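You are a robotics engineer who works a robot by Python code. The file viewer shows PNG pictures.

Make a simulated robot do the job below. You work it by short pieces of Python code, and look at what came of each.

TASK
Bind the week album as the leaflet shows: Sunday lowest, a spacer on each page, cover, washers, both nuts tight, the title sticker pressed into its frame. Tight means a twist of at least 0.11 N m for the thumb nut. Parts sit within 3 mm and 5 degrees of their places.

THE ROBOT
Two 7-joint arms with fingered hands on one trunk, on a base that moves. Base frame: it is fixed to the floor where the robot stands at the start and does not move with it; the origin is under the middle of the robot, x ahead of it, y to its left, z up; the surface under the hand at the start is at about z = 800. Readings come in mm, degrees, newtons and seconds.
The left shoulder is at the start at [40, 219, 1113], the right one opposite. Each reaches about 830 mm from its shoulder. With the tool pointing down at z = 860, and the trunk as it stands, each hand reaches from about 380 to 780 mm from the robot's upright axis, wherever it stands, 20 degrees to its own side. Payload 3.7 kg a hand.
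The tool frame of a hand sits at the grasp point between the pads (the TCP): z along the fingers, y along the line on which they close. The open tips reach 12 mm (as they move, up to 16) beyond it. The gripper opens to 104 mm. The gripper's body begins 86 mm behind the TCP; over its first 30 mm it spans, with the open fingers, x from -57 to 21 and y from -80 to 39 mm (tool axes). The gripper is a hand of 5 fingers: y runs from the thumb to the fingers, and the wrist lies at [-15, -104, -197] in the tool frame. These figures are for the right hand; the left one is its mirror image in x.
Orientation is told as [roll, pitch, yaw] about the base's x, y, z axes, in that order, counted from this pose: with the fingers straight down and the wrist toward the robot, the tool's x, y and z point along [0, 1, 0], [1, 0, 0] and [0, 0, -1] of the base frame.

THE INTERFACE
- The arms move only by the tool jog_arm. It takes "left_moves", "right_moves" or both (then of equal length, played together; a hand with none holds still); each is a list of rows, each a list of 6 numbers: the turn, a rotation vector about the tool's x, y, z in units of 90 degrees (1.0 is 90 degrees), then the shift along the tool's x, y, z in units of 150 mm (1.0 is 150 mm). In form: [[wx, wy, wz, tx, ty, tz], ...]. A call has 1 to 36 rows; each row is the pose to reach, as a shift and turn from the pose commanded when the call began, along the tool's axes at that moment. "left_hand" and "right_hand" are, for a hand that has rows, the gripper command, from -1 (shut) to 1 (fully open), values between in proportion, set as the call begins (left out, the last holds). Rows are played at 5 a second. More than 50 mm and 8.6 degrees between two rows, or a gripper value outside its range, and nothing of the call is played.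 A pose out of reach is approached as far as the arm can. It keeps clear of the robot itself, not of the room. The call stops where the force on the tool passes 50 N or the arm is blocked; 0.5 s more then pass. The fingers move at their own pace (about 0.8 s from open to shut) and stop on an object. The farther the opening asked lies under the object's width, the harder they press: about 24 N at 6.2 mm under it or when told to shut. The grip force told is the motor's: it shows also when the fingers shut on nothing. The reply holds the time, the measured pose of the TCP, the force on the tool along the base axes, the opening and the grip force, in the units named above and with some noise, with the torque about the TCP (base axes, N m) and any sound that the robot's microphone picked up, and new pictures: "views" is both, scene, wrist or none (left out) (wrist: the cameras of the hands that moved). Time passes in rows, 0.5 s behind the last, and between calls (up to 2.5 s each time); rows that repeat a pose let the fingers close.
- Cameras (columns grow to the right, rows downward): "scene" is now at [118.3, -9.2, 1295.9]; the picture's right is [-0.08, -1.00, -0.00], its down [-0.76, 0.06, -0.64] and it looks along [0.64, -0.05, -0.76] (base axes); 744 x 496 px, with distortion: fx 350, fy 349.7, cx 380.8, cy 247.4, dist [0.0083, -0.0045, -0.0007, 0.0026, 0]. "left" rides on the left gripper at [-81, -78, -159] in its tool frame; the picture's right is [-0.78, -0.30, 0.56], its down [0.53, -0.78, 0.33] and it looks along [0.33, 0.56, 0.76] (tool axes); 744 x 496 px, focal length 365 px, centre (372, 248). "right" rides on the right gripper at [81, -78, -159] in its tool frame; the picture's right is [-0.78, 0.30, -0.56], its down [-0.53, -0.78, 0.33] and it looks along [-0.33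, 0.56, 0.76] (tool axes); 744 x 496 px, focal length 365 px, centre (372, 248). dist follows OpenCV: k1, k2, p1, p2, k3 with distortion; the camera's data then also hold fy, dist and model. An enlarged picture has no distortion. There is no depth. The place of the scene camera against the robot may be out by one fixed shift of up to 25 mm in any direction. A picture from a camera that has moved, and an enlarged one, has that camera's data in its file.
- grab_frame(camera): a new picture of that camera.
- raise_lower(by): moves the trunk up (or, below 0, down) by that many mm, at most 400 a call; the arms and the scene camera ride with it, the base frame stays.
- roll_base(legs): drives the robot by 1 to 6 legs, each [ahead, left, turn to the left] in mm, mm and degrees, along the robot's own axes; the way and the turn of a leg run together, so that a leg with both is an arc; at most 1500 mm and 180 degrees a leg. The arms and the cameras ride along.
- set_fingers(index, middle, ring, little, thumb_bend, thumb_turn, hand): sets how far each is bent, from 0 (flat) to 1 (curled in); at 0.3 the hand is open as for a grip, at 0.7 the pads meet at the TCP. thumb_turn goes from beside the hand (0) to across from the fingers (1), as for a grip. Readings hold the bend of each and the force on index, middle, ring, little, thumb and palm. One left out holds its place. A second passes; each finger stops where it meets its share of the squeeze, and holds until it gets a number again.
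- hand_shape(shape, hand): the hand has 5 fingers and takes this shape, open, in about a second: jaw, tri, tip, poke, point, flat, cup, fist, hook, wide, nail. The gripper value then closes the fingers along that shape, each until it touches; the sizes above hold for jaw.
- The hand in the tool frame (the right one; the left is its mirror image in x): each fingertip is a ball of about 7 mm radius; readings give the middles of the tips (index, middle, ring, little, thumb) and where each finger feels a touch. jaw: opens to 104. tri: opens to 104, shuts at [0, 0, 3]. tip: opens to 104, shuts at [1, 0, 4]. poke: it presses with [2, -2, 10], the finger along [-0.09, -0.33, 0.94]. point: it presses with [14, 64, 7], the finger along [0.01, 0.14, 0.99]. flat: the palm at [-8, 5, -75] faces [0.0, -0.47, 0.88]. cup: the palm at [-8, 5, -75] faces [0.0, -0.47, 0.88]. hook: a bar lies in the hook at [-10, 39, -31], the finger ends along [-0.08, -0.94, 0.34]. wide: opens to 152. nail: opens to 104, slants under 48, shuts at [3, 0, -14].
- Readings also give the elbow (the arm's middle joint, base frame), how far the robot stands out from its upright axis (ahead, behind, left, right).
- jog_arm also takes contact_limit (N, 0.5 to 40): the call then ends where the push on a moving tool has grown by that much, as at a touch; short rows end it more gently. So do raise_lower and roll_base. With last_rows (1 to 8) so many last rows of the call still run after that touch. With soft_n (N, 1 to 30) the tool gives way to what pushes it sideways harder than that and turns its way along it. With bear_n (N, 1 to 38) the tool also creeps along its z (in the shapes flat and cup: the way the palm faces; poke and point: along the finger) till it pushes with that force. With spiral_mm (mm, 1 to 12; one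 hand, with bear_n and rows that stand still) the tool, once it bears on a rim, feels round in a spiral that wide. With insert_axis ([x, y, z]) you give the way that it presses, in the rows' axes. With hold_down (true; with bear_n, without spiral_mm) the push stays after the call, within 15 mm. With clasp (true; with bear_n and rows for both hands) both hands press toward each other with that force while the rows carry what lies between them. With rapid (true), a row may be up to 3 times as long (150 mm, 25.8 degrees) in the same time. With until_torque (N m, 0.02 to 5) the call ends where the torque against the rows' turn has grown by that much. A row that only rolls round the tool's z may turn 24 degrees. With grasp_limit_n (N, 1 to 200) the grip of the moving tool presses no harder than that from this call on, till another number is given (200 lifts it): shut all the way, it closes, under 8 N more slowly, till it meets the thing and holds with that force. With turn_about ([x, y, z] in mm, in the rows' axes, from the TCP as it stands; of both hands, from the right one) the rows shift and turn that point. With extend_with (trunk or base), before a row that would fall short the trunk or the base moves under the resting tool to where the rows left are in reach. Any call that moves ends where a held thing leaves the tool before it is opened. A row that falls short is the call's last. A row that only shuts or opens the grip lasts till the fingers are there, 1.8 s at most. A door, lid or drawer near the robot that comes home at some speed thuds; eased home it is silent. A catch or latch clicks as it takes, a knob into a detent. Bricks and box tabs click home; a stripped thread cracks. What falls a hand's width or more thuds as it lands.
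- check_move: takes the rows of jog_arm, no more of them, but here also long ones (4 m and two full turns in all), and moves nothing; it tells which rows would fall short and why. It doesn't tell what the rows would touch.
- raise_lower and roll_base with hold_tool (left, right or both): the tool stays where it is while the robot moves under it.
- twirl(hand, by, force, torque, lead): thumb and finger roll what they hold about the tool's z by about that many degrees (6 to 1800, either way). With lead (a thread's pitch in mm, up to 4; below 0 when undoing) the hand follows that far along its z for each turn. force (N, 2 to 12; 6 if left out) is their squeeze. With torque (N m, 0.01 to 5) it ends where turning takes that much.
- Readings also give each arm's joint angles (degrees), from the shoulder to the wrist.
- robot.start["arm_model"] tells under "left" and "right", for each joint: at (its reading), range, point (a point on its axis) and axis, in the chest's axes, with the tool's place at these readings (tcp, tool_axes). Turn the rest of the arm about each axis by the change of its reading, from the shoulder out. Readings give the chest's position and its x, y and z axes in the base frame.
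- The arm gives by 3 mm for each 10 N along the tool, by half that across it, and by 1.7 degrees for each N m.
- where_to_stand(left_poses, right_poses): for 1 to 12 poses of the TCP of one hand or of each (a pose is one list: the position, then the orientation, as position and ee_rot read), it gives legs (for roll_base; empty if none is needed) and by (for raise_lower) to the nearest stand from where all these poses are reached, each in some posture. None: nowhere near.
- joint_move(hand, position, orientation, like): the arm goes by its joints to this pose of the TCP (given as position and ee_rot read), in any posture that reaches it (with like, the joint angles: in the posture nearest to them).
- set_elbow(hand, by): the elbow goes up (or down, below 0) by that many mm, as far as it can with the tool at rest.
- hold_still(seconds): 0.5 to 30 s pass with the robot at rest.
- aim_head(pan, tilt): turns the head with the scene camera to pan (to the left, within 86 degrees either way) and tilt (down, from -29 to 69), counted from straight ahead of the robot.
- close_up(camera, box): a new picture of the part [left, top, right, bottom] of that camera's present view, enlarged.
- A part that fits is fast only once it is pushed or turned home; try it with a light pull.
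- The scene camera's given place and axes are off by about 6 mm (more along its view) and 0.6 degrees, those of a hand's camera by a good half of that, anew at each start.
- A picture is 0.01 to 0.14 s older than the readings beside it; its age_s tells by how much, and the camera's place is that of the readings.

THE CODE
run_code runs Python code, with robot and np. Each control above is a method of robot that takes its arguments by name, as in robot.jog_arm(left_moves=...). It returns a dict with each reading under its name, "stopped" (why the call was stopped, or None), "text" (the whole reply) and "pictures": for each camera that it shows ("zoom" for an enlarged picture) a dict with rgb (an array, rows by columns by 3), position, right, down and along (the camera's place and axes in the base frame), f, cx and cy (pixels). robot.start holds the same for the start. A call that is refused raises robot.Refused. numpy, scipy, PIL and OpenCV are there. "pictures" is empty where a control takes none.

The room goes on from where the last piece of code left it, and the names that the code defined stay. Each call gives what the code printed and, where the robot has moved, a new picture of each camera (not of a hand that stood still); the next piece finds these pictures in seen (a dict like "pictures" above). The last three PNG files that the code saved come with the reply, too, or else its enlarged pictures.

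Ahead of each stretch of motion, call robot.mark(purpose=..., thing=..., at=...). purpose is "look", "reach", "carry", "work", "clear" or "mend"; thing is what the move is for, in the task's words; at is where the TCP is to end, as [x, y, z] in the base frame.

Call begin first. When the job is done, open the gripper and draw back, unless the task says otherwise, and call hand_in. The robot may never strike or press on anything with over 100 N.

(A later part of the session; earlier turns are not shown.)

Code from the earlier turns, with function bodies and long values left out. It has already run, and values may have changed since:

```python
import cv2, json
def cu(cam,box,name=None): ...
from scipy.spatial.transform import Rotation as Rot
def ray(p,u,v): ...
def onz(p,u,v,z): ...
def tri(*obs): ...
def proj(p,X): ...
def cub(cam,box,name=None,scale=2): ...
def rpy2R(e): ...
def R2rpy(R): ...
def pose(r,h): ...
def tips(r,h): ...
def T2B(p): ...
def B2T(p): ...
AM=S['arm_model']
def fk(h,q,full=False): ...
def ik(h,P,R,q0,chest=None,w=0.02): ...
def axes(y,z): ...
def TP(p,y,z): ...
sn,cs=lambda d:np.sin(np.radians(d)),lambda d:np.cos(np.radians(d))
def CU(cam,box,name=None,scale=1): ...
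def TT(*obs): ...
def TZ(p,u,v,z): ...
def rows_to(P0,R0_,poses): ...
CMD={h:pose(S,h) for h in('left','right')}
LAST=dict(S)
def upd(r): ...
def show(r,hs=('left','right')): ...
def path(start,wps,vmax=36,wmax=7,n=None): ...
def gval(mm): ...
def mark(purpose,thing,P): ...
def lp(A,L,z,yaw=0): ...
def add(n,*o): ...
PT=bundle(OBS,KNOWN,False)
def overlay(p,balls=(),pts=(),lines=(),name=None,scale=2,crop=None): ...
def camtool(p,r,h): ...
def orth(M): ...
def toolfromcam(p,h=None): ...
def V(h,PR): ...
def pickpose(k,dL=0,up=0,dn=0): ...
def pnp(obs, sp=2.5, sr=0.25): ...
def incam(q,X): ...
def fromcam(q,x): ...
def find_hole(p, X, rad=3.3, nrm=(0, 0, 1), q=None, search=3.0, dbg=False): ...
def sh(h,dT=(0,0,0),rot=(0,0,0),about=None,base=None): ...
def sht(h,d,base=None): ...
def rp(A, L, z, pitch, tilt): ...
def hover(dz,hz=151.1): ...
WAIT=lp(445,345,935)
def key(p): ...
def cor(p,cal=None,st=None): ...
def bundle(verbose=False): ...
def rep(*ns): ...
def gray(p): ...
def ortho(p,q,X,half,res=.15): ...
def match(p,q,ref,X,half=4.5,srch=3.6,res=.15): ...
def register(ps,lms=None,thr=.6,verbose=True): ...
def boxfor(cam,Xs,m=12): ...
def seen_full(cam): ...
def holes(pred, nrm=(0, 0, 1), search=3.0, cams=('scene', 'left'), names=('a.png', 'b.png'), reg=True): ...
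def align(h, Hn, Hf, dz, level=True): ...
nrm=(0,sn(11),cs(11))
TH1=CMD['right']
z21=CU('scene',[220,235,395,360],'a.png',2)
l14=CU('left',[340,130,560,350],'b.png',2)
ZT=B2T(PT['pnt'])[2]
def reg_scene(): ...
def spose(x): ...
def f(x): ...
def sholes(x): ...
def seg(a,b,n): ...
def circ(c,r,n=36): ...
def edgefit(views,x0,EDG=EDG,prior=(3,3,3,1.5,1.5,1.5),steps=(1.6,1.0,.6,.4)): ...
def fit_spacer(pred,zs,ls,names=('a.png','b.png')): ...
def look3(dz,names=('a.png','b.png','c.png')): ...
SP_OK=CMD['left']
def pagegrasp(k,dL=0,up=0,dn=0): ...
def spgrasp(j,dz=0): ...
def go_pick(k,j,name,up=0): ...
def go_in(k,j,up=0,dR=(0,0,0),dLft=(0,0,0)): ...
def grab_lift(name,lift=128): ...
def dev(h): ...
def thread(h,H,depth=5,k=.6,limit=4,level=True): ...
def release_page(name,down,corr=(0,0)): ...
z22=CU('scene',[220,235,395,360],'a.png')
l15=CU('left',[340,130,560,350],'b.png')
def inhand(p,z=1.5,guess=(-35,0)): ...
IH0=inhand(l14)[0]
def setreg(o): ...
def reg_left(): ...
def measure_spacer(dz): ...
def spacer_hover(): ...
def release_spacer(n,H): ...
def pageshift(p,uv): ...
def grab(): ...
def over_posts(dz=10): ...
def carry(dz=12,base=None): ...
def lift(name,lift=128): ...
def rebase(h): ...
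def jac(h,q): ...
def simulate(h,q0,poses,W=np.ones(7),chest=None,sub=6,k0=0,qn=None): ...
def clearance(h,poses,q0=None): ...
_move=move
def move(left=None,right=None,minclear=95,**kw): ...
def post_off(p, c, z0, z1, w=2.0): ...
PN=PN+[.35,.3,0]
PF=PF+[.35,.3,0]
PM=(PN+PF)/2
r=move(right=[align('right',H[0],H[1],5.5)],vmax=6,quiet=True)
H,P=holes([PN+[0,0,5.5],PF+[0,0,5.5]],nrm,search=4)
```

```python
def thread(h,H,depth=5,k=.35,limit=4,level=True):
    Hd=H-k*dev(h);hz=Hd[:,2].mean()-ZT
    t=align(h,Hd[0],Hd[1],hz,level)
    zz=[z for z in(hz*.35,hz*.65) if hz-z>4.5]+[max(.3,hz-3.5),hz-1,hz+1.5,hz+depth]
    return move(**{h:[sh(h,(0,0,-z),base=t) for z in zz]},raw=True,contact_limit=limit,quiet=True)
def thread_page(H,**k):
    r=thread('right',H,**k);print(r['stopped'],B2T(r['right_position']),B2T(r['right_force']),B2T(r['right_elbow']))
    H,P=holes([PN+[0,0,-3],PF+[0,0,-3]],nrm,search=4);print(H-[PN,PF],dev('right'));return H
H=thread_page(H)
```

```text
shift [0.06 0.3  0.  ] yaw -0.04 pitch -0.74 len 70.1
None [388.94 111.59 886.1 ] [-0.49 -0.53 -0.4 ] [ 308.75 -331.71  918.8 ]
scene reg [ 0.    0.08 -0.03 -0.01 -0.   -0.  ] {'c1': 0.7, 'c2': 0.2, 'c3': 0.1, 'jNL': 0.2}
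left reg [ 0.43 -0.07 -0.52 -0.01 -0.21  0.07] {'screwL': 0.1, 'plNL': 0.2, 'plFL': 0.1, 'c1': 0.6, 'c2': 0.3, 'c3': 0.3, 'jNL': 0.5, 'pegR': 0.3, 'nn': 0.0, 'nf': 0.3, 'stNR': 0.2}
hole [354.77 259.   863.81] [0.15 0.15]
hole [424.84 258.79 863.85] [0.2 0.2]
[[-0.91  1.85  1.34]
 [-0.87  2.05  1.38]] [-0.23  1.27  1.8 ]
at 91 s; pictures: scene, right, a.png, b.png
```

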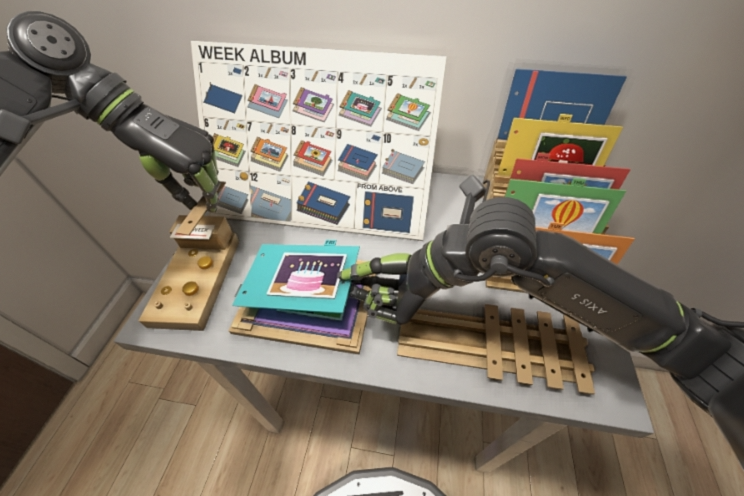

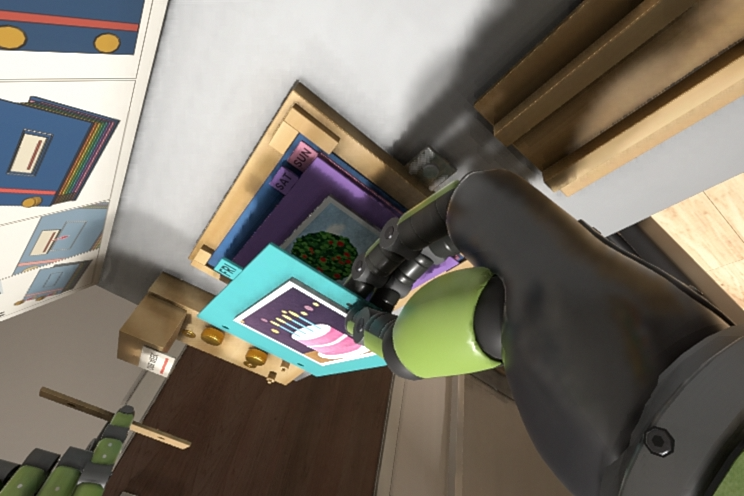

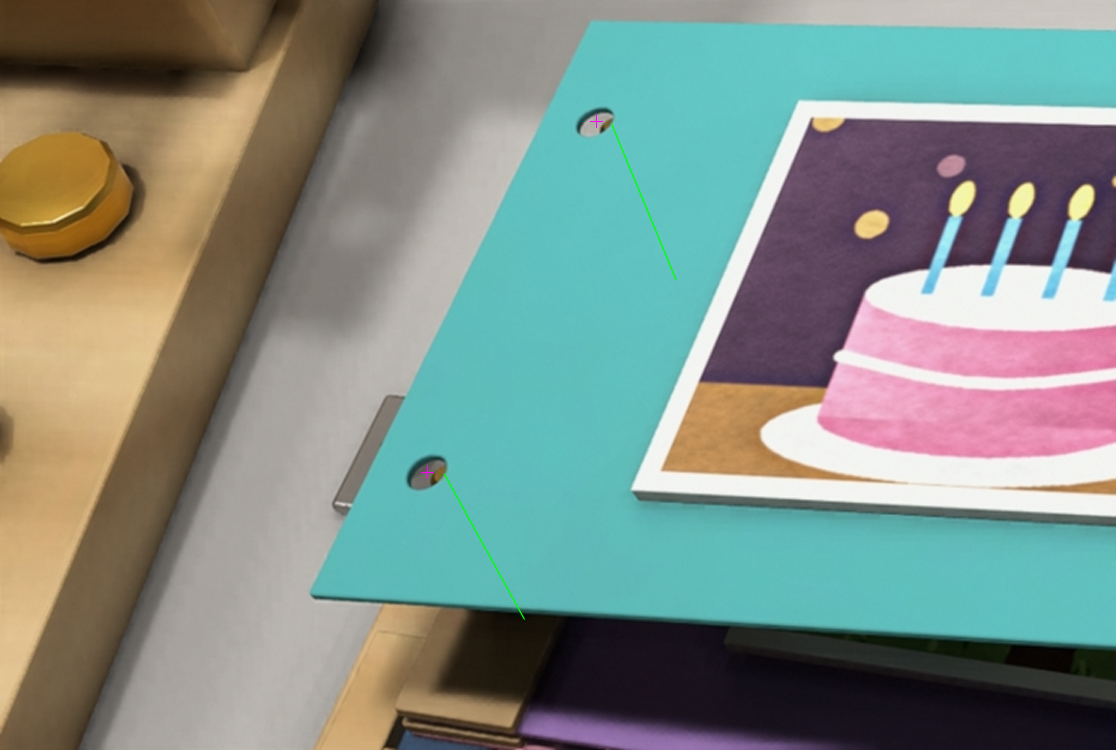

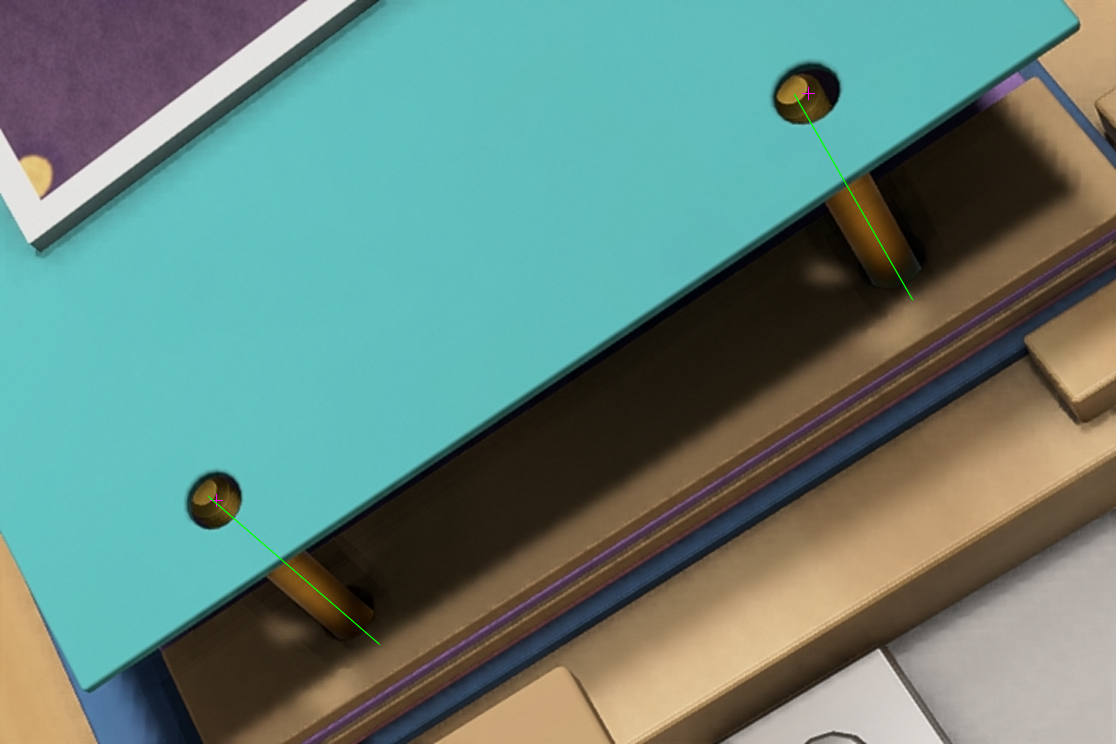

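```python
def nudge(h,H,dz=2.5,g=.9,limit=4):
    d=-(H.mean(0)-PM)*g
    r=move(**{h:[sh(h,(d[0]/2,d[1]/2,0)),sh(h,(d[0],d[1],0)),sh(h,(d[0],d[1],-dz))]},raw=True,contact_limit=limit,quiet=True);print(r['stopped'],B2T(r[h+'_position']),B2T(r[h+'_force']));return r
r=nudge('right',H)
H,P=holes([PN+[0,0,-3],PF+[0,0,-3]],nrm,search=4);print(H-[PN,PF],dev('right'))
```

```text
None [389.26 108.99 882.1 ] [ 0.39  0.92 -0.8 ]
scene reg [ 0.    0.07 -0.01 -0.01 -0.   -0.  ] {'c1': 0.4, 'c2': 0.0, 'c3': 0.1, 'jNL': 0.1}
left reg [ 0.45 -0.11 -0.49 -0.02 -0.2   0.1 ] {'screwL': 0.1, 'plNL': 0.2, 'plFL': 0.1, 'c1': 1.2, 'c2': 0.2, 'c3': 0.2, 'jNL': 0.2, 'pegR': 0.3, 'nn': 0.0, 'nf': 0.2, 'stNR': 0.2}
hole [355.13 256.05 857.48] [0.15 0.15]
hole [425.25 256.09 856.15] [0.16 0.16]
[[-0.56 -1.1  -4.99]
 [-0.46 -0.66 -6.31]] [-0.71  0.42  0.3 ]
at 93 s; pictures: scene, right, a.png, b.png
```

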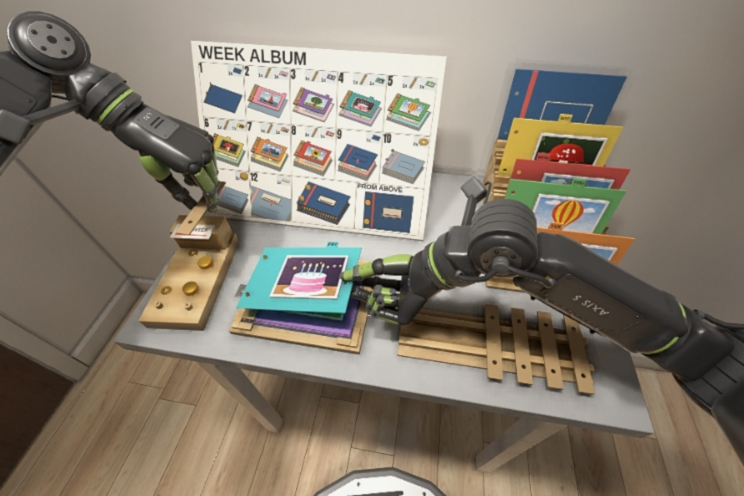

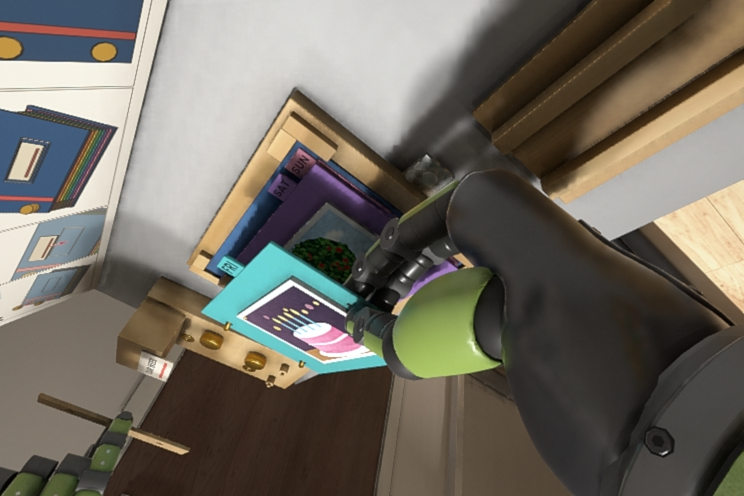

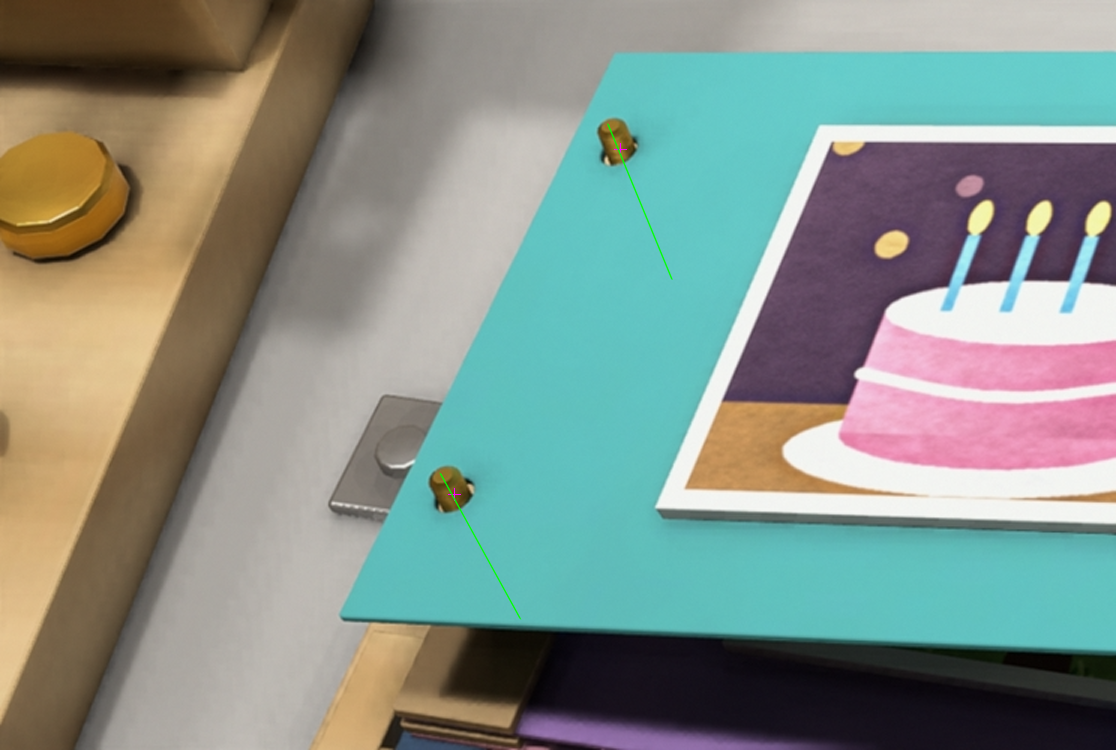

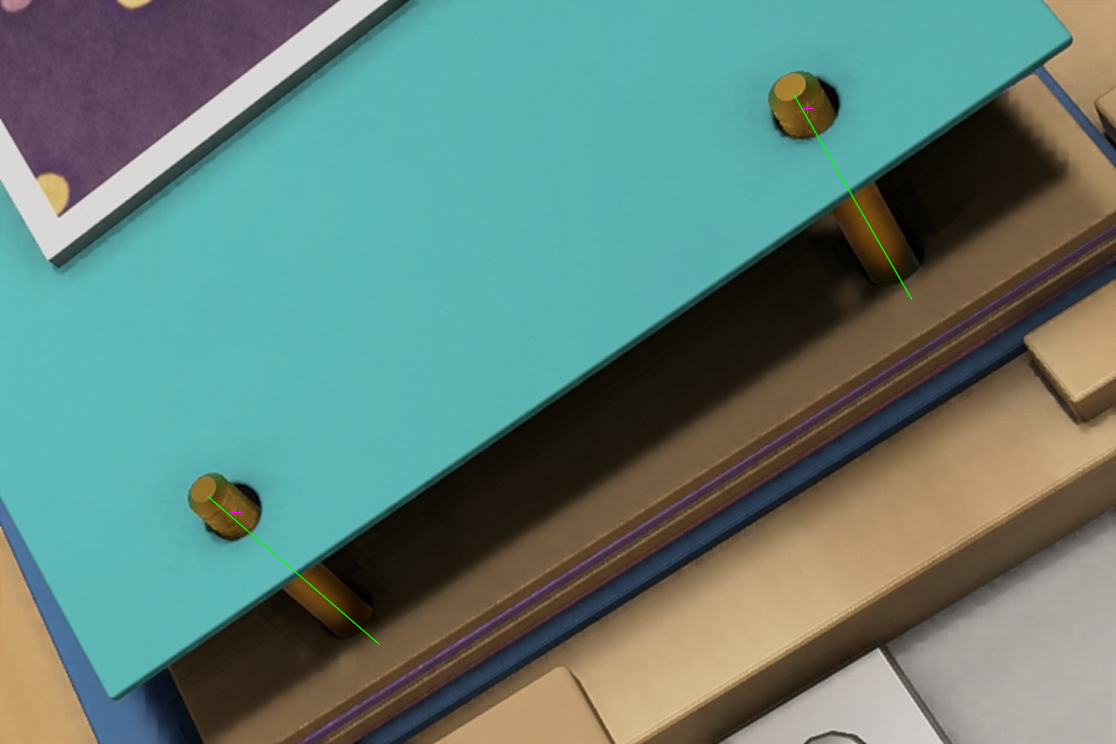

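```python
def spacer_hover(dz=9):
    d=inhand(CU('left',[340,130,560,350]))[0]-IH0;print('in hand',d)
    t=sh('left',(-d[0],d[1]+1.0,dz+6),base=SP_OK);A,L,z=B2T(t[0])
    mark('carry','spacer',t[0])
    r=move(left=[lp(A+12,L+20,z+22,0),t],vmax=26,views='both',quiet=True);print(r['stopped'],B2T(r['left_position']))
    x,H=measure_spacer(dz);print(dev('left'));return H
def page_flat(n):
    # the photo's corners of the top page, against where they belong
    p=CU('scene',[220,235,395,360],'d.png');return p
r=release_page('Friday page',21,(0.3,0.4))
p=page_flat(3)
```

```text
None [390.36 110.39 861.7 ] [-0.19  0.78 -0.2 ] [ 296.95 -337.37  913.8 ]
t 96.2 stopped None chest [2.8, -0.1, 1111.3]
right T [388.08  77.52 865.2 ] err [ 1.51 -0.05  1.5 ] [-0.09  0.25 -0.25] F [ 0.41 -0.41 -0.6 ] M [-0.02  0.    0.01] gap 10.2 gf 0.1 [0.0, 0.1, 0.0, 0.0, 0.1, 0.1]
   q [35.4, 43.3, -48.9, 125.0, -112.2, 66.1, -14.3] elb [ 287. -369.  924.] tips [[8.0, 10.8, 3.8], [-9.1, 11.3, 4.2], [-25.4, -7.3, -58.1], [-36.9, -6.8, -64.5], [0.0, -12.1, 1.6]]
  >> left_touch: [[-1.2, 10.2, 3.5], -, -, -, [0.8, -10.2, 2.9]]
at 96 s; pictures: scene, right, d.png
```

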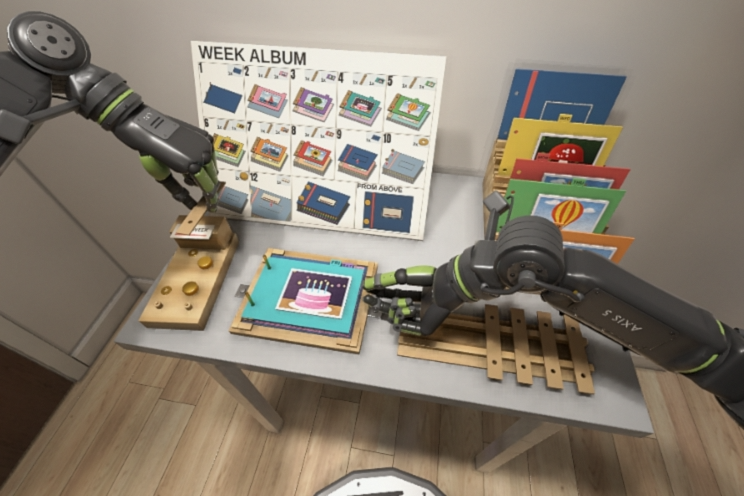

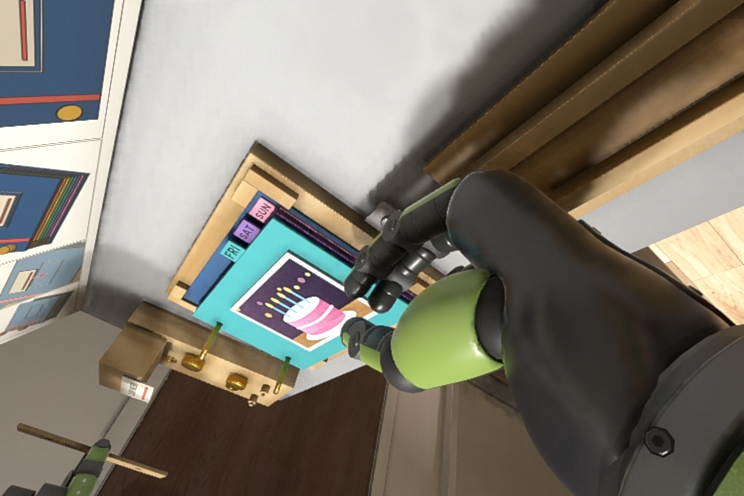

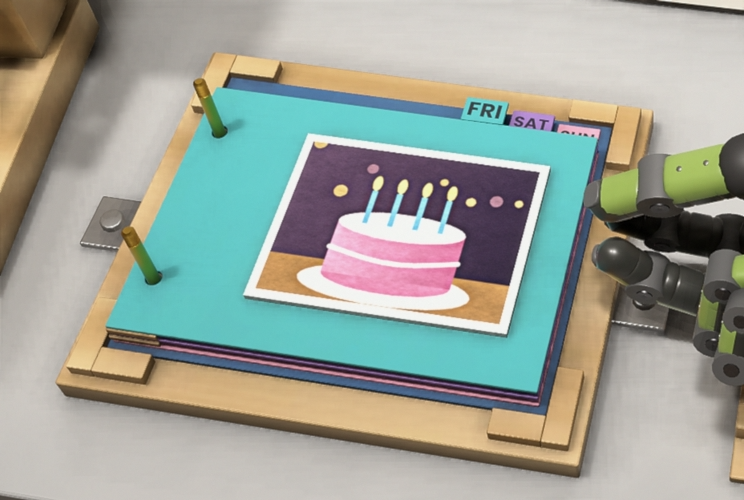

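```python
H=spacer_hover()
```

```text
in hand [ 0.61 -1.72]
None [388.13 251.27 873.6 ]
left reg [-0.05  0.   -0.13 -0.12 -0.01 -0.07] {'screwL': 0.3, 'plNL': 0.8, 'c1': 3.3, 'c2': 0.2, 'c3': 0.3, 'jNL': 1.0}
scene reg [ 0.01  0.07 -0.01 -0.01  0.   -0.  ] {'c1': 0.6, 'c2': 0.2, 'c3': 0.2, 'jNL': 0.3}
hole tri [-2.03 -3.25 10.43] [0.23 0.23] fit [388.38 253.38 872.79   0.94   0.3   -0.67] med 0.06
[[-2.3  -3.37 10.51]
 [-2.33 -3.78 10.13]]
[-1.51 -3.65  1.03]
at 98 s; pictures: scene, left, c.png, a.png, b.png
```

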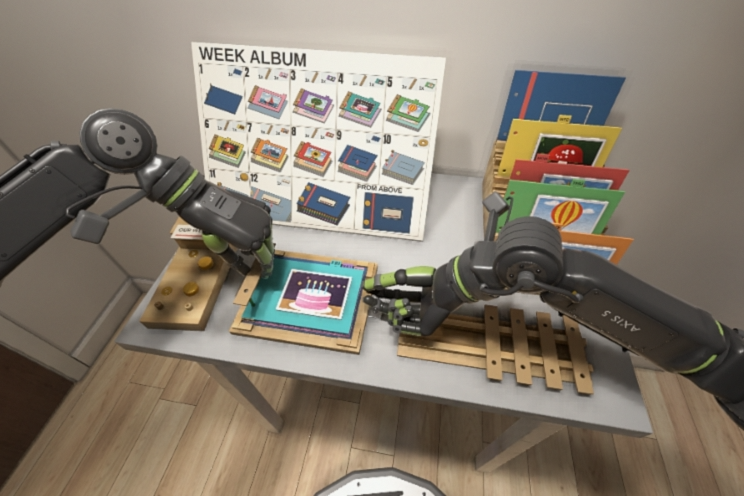

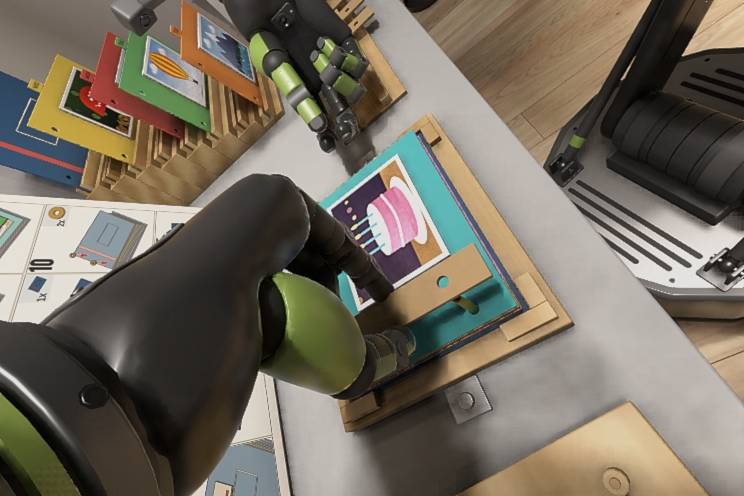

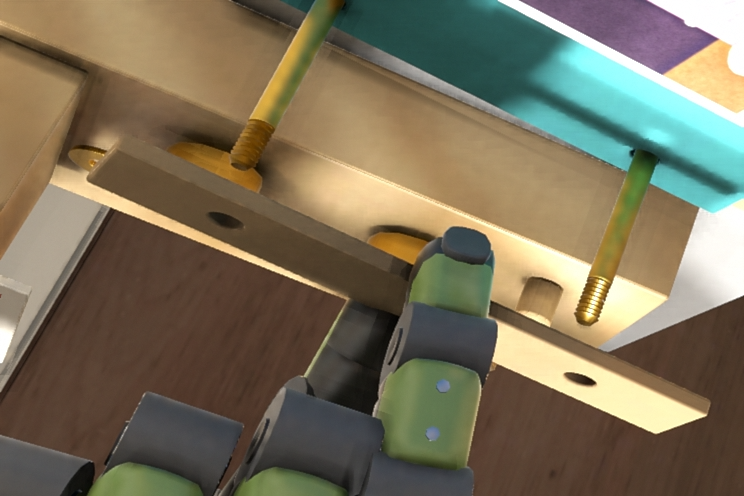

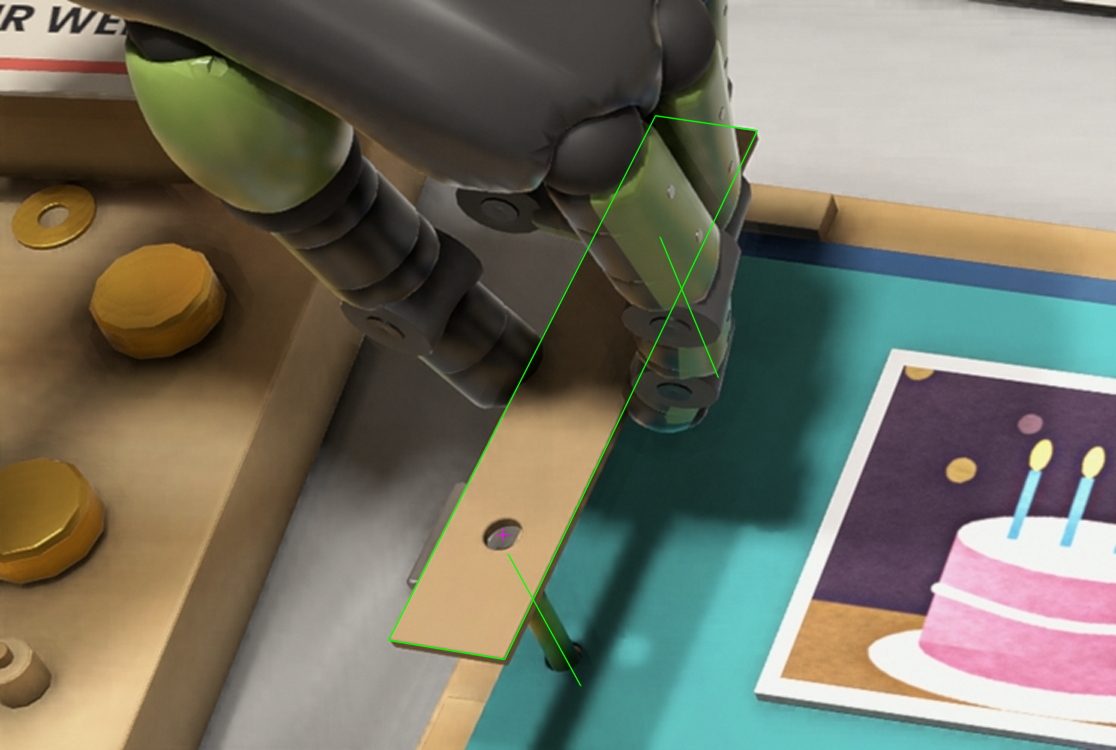

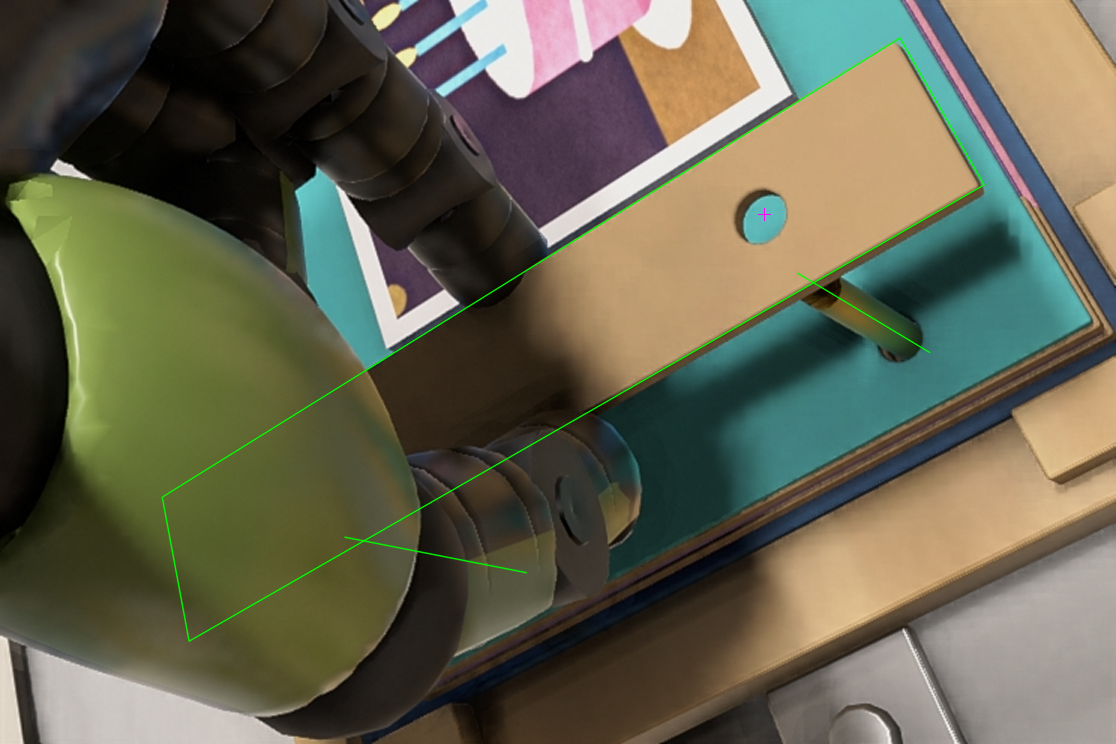

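```python
Hd=H-.4*dev('left')
r=move(left=[align('left',Hd[0],Hd[1],6)],vmax=6,quiet=True)
x,H=measure_spacer(6);print(dev('left'))
def thread_spacer(H,**k):
    r=thread('left',H,depth=6,limit=2,**k);print(r['stopped'],B2T(r['left_position']),B2T(r['left_force']))
    x,H=measure_spacer(-5 if not r['stopped'] else 2);print(dev('left'));return H
if np.abs((H-[PN,PF])[:,:2]).max()<2.2: H=thread_spacer(H,k=.3)
```

```text
shift [ 1.71  2.11 -3.91] yaw 0.34 pitch -0.3 len 70.0
left reg [ 0.22  0.46  1.    0.01 -0.03 -0.15] {'screwL': 0.2, 'plNL': 0.5, 'c2': 0.2, 'c3': 0.4, 'jNL': 0.7}
scene reg [ 0.02  0.07 -0.   -0.01  0.   -0.  ] {'c1': 0.6, 'c2': 0.1, 'c3': 0.3, 'jNL': 0.3}
hole tri [-0.68  1.04  4.95] [0.3 0.3] fit [389.64 258.07 867.62   0.99  -0.04  -0.07] med 0.08
[[-1.04  0.96  5.12]
 [-1.07  1.28  5.17]]
[-1.09 -1.75 -1.06]
shift [ 0.73 -1.64  0.  ] yaw -0.26 pitch 0.04 len 70.0
None [392.06 254.6  856.8 ] [-0.65  0.15  0.2 ]
left reg [-0.22  0.19 -0.2  -0.07 -0.06 -0.1 ] {'screwL': 0.2, 'plNL': 0.7, 'c1': 3.4, 'c2': 0.3, 'c3': 0.3, 'jNL': 0.8}
scene reg [ 0.02  0.06  0.   -0.01  0.   -0.  ] {'c1': 0.6, 'c2': 0.1, 'c3': 0.2, 'jNL': 0.5}
hole tri [ 0.27 -0.58 -5.87] [0.31 0.31] fit [390.61 256.33 856.59   0.89  -0.12  -0.16] med 0.05
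[[-0.07 -0.72 -5.96]
 [-0.1  -0.52 -5.81]]
[-0.01 -0.79 -0.4 ]
at 101 s; pictures: scene, left, c.png, a.png, b.png
```

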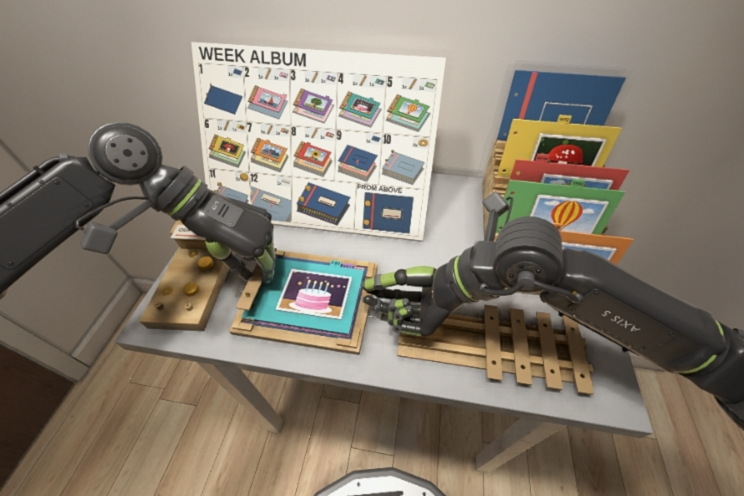

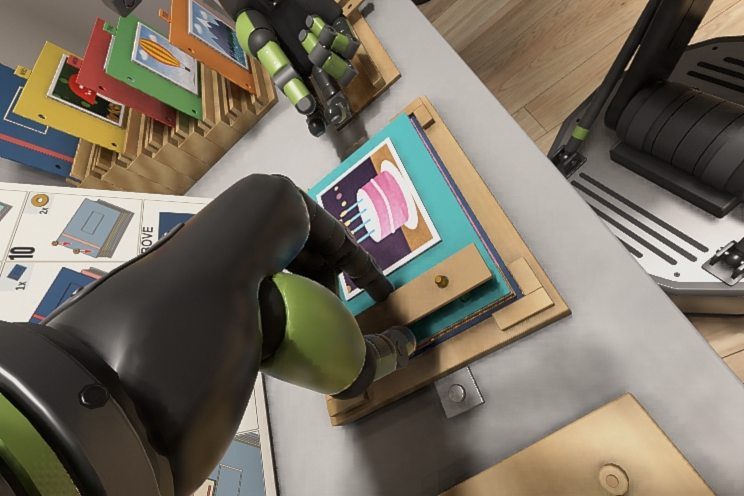

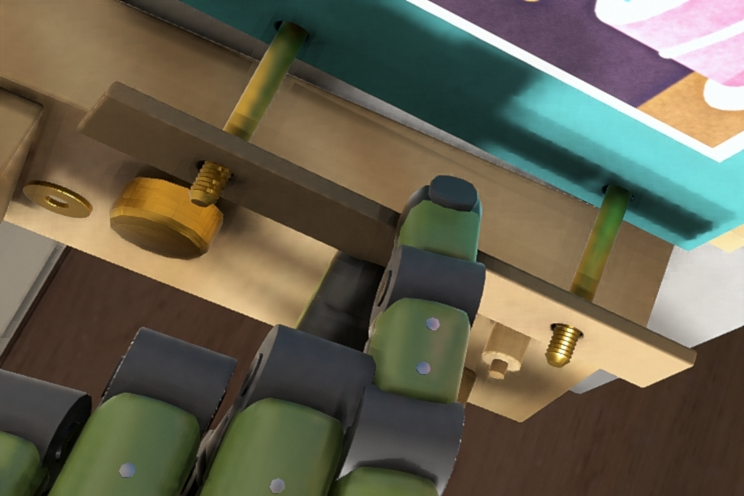

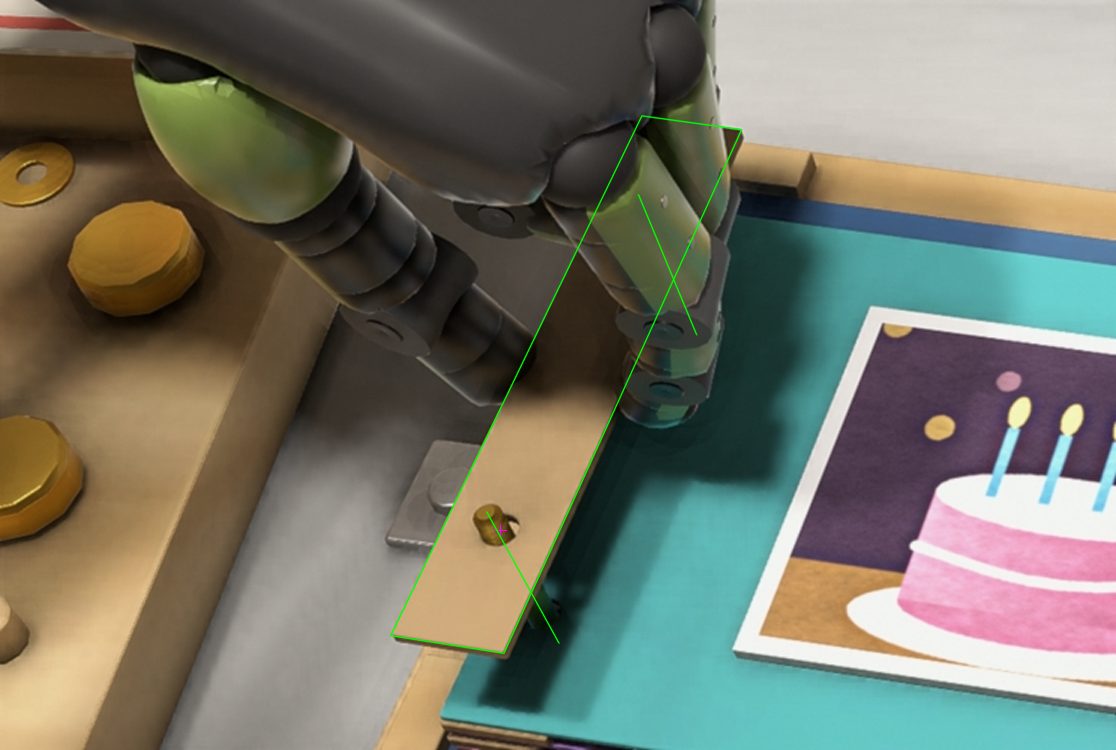

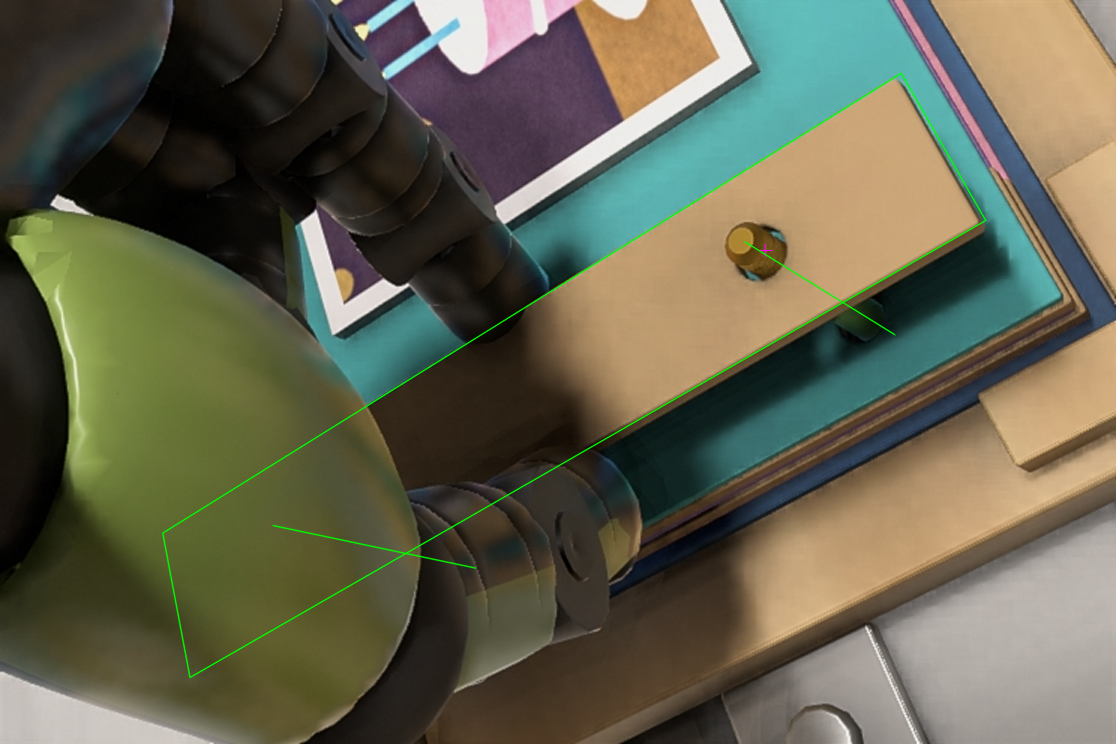

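```python
def release_spacer(n,H):
    top=816.8+4.5*(n-1)+1.5;down=H[:,2].mean()-(top+11.5);d=-(H.mean(0)-PM)*.5
    if down>1.5:
        r=move(left=[sh('left',(d[0],d[1],-down))],vmax=8,contact_limit=3,quiet=True);print(r['stopped'],B2T(r['left_position']),B2T(r['left_force']))
        if r['stopped']: return r
    up=897-B2T(CMD['left'][0])[2]
    mark('clear','spacer',sh('left',(0,0,up))[0])
    r=move(left=[CMD['left'],CMD['left'],sh('left',(0,0,.12*up)),sh('left',(0,0,.42*up)),sh('left',(0,-2,.76*up)),sh('left',(0,-8,up))],raw=True,lg=34,views='both',quiet=True)
    look3(-25,('a.png',None,'c.png'));return r
r=release_spacer(3,H)
def pick_wps(k,up=0,dL=0):
    g=pagegrasp(k,-24+dL,up);A,L,z=B2T(g[0]);c=B2T(CMD['right'][0])
    return [rp(386,-45,max(912,c[2]+40),86,8),rp(400+.15*(A-500),-268,max(925,z+15),48,3),rp(A-38,-330,z+10,16,0),g]
def carry_wps(start,dz=10,base=None):
    A,L,z=B2T(start[0]);return [rp(A-.45*(A-400),-200,max(z-8,1000),42,2),rp(415,5,962,82,7),sh('right',(0,0,dz+4.4),base=base or TH1)]
def predict(k,up=0,lift=128):
    w=pick_wps(k,up);p1=path(CMD['right'],w);p2=path(w[-1],[pagegrasp(k,0,up)])+path(pagegrasp(k,0,up),[pagegrasp(k,0,up+lift)]);p3=path(p2[-1],carry_wps(p2[-1]));p4=path(p3[-1],[sh('right',(0,0,-32),base=p3[-1])])
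    q=LAST['right_joint angles']
    for nm,pp in(('to rack',p1),('lift',p2),('carry',p3),('down',p4)):
        c,Q,E=clearance('right',pp,q);q=Q[-1];print(nm,round(c),q.round(),E[-1].round(),'q7 min',Q[:,6].min().round())
predict(2)
zr=CU('scene',[480,55,650,250],'b.png',1.5)
def rack_holes(zr,ks):
    for k,n in ks:
        X=PT[n];uv,s=find_hole(zr,X,3.25,T2B([-cs(8),0,sn(8)]),search=14);o,d=ray(cor(zr),*uv);nn_=T2B([-cs(8),0,sn(8)])
        Y=o+d*((X-o)@nn_)/(d@nn_);print(k,n,B2T(Y-X),round(s,1))
rack_holes(zr,[(2,'gHT'),(3,'rHT'),(5,'yHT'),(7,'cHT'),(0,'oHT')])
```

```text
None [390.48 254.32 840.2 ] [-0.21  1.7  -0.2 ]
to rack 145 [  64.   79. -108.   71.   36.   59. -172.] [ 230. -485. 1074.] q7 min -172.0
lift 215 [  -9.   76.    8.   87.  -18.   44. -172.] [ 172. -499. 1036.] q7 min -172.0
carry 284 [ -66.  143.   50.  126. -119.   18.   31.] [ 371. -319. 1208.] q7 min -169.0
down 291 [ -66.  145.   47.  125. -135.   16.   45.] [ 375. -307. 1210.] q7 min 36.0
2 gHT [0.11 8.   0.82] 8.0
3 rHT [-0.05 -0.03 -0.34] 7.6
5 yHT [0.04 7.38 0.27] 9.1
7 cHT [-0.02 10.27 -0.12] 7.3
0 oHT [ -2.05 -15.58 -14.57] 3.7
at 104 s; pictures: scene, left, a.png, c.png, b.png
```

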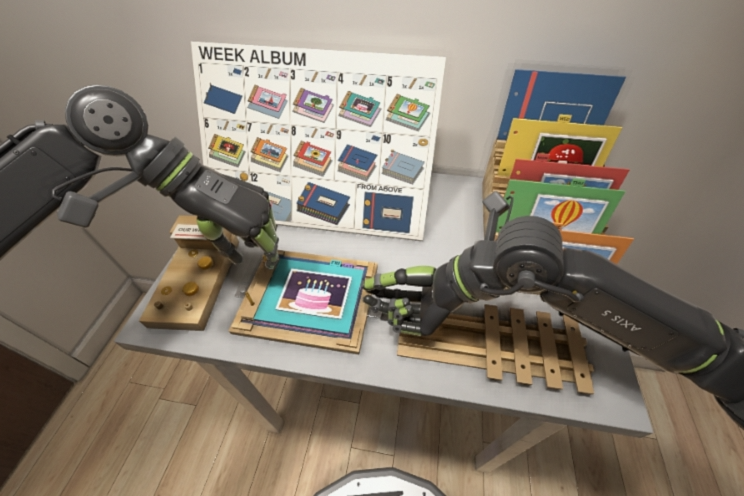

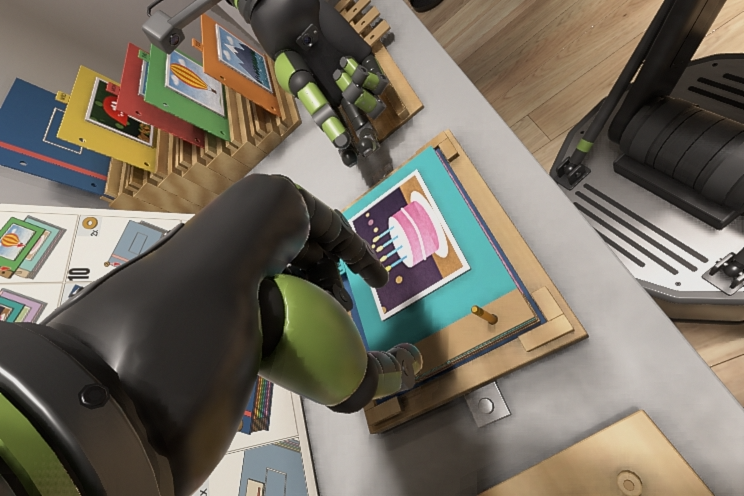

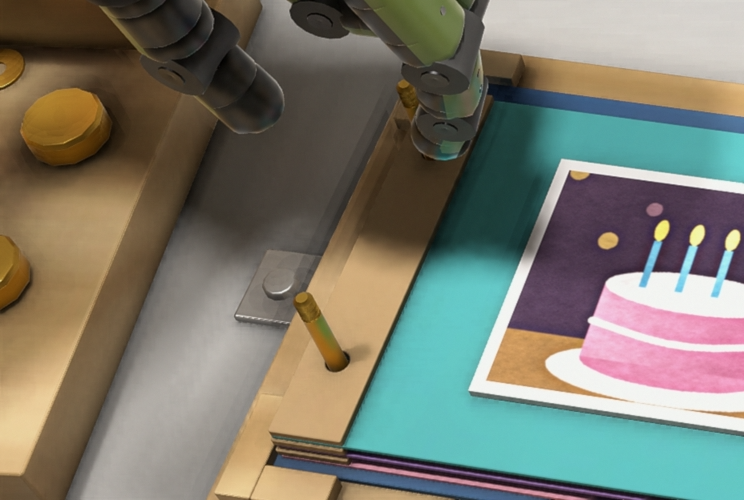

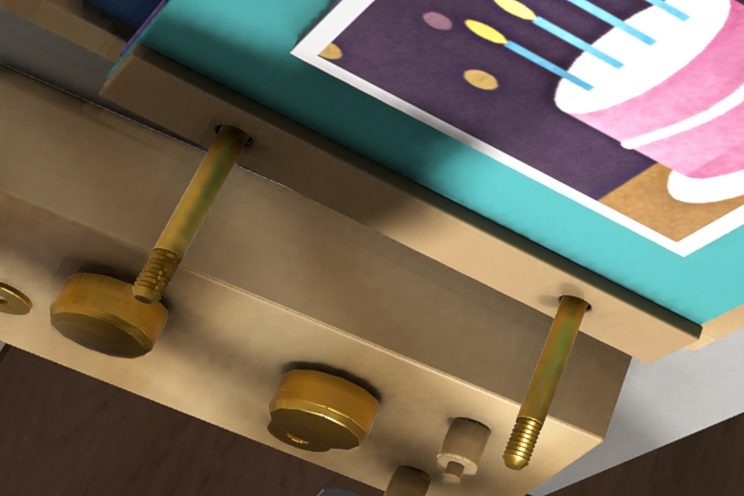

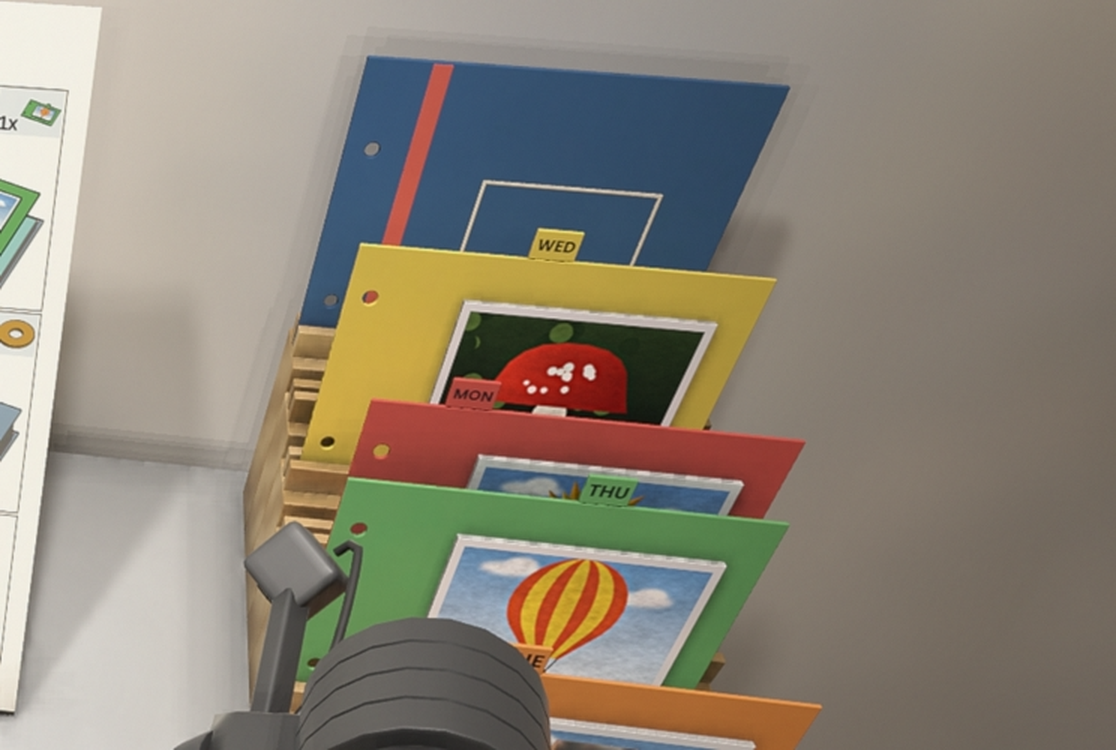

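```python
def simulate(h,q0,poses,chest=None,sub=6,margin=9.5):
    cp,cR=chest or (np.array(LAST['chest position']),np.array(LAST['chest axes']).T);q=np.array(q0,float);E=[];Q=[]
    rg=np.array(AM[h]['range']);lo,hi=rg[:,0]+margin,rg[:,1]-margin
    for P_,R_ in poses:
        Pc,Rc=cR.T@(P_-cp),cR.T@R_
        for it in range(sub):
            p,R,J,pts=jac(h,q);e=np.r_[Pc-p,Rot.from_matrix(Rc@R.T).as_rotvec()*200]/(max(1,sub-1-it));W=np.ones(7)
            for _ in range(2):
                Jw=J/W;dq=np.degrees((Jw.T@np.linalg.solve(Jw@Jw.T+1e-2*np.eye(6),e))/W)
                bad=((q+dq<lo)&(dq<0))|((q+dq>hi)&(dq>0))
                if not bad.any(): break
                W=np.where(bad,12,W)
            q=np.clip(q+dq,rg[:,0],rg[:,1])
        E.append(B2T(cp+cR@jac(h,q)[3][3]));Q.append(q.copy())
    return np.array(Q),np.array(E)
st_=(T2B([386,77,860]),TH1[1]);g=pagegrasp(1,-24);A,L,z=B2T(g[0])
print(simulate('right',[43.6,48.2,-60.8,126,-113.4,57.1,-8.1],path(st_,[rp(386,-45,912,86,8),rp(400+.15*(A-500),-268,max(925,z+15),48,3),rp(A-38,-330,z+10,16,0),g],n=19))[0][-1].round(),'real [1.1,30.4,37.9,80,-74.1,78.8,-162.4]')
predict(2,12)
```

```text
[ 170.  141. -147.   80.  -60.   69. -167.] real [1.1,30.4,37.9,80,-74.1,78.8,-162.4]
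to rack 145 [ 170.  136. -147.   77.  -58.   67. -165.] [ 125. -430.  894.] q7 min -171.0
lift 178 [  82.   90.  -97.   87.   11.   43. -172.] [ 186. -505. 1108.] q7 min -172.0
carry 263 [  98.   43. -117.  126. -112.   27.   19.] [ 376. -340. 1140.] q7 min -172.0
down 233 [  93.   42. -117.  124. -119.   26.   21.] [ 379. -336. 1116.] q7 min 20.0
at 104 s; pictures: none, as the robot has not moved
```

```python
def go_pick(k,j,name,up=0,dL=0):
    wr=pick_wps(k,up,0)
    s_=B2T(spgrasp(j)[0])
    wl=[lp(378,.5*s_[1]+110,915),lp(s_[0]+1,s_[1]+12,872),spgrasp(j,24)]
    n=max(len(path(CMD['left'],wl)),len(path(CMD['right'],wr)));a=path(CMD['left'],wl,n=n);b=path(CMD['right'],wr,n=n)
    gap=[B2T(x[0])[1]-45-B2T(y[0])[1]-11 for x,y in zip(a,b)];print('gap',np.round(gap));assert min(gap)>25
    t=robot.check_move(left_moves=rows_to(*CMD['left'],a),right_moves=rows_to(*CMD['right'],b))['text'];print(t.split('\n')[0]);assert 'every row' in t
    mark('reach',name+' and spacer',pagegrasp(k,dL,up)[0])
    r=move(left=wl,right=wr,lg=25,views='both')
    return r,CU('right',[180,220,440,400],'a.png'),CU('left',[320,225,560,405],'b.png')
r,ra,la=go_pick(2,3,'Thursday page',12,8)
```

```text
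gap [117. 124. 134. 146. 158. 171. 184. 196. 208. 215. 220. 220. 217. 210. 196. 170. 147. 135.]
every row is in reach
t 109.6 stopped None chest [2.1, -2.9, 1111.4]
left T [ 357.88 -105.54  847.7 ] err [-1.22  0.8   2.8 ] [-0.5  0.1 -0.3] F [-0.9  -0.53 -0.5 ] M [-0.02  0.   -0.03] gap 24.6 gf 0.0 [0.0, 0.1, 0.0, 0.1, 0.1, 0.0]
   q [66.1, 0.0, -77.0, 93.1, 77.0, -67.1, -17.4] elb [275. 272. 989.] tips [[-0.6, 18.8, 4.3], [9.6, -3.8, -47.5], [24.6, -7.2, -55.5], [35.4, -7.8, -62.3], [0.3, -21.1, 2.8]]
right T [ 550.49 -297.38  903.8 ] err [-1.94  0.12 -0.36] [ 0.   0.3 -0.4] F [-0.09  0.39 -0.1 ] M [-0.02 -0.01 -0.01] gap 10.4 gf 0.0 [0.0, 0.0, 0.0, 0.0, 0.1, 0.1]
   q [5.8, 34.7, 33.8, 78.1, -73.4, 76.2, -158.8] elb [ 176. -378.  858.] tips [[8.0, 10.8, 3.8], [-9.1, 11.3, 4.2], [-25.4, -7.3, -55.4], [-36.0, -8.6, -62.0], [0.0, -12.1, 1.6]]
at 110 s; pictures: scene, right, left, a.png, b.png
```

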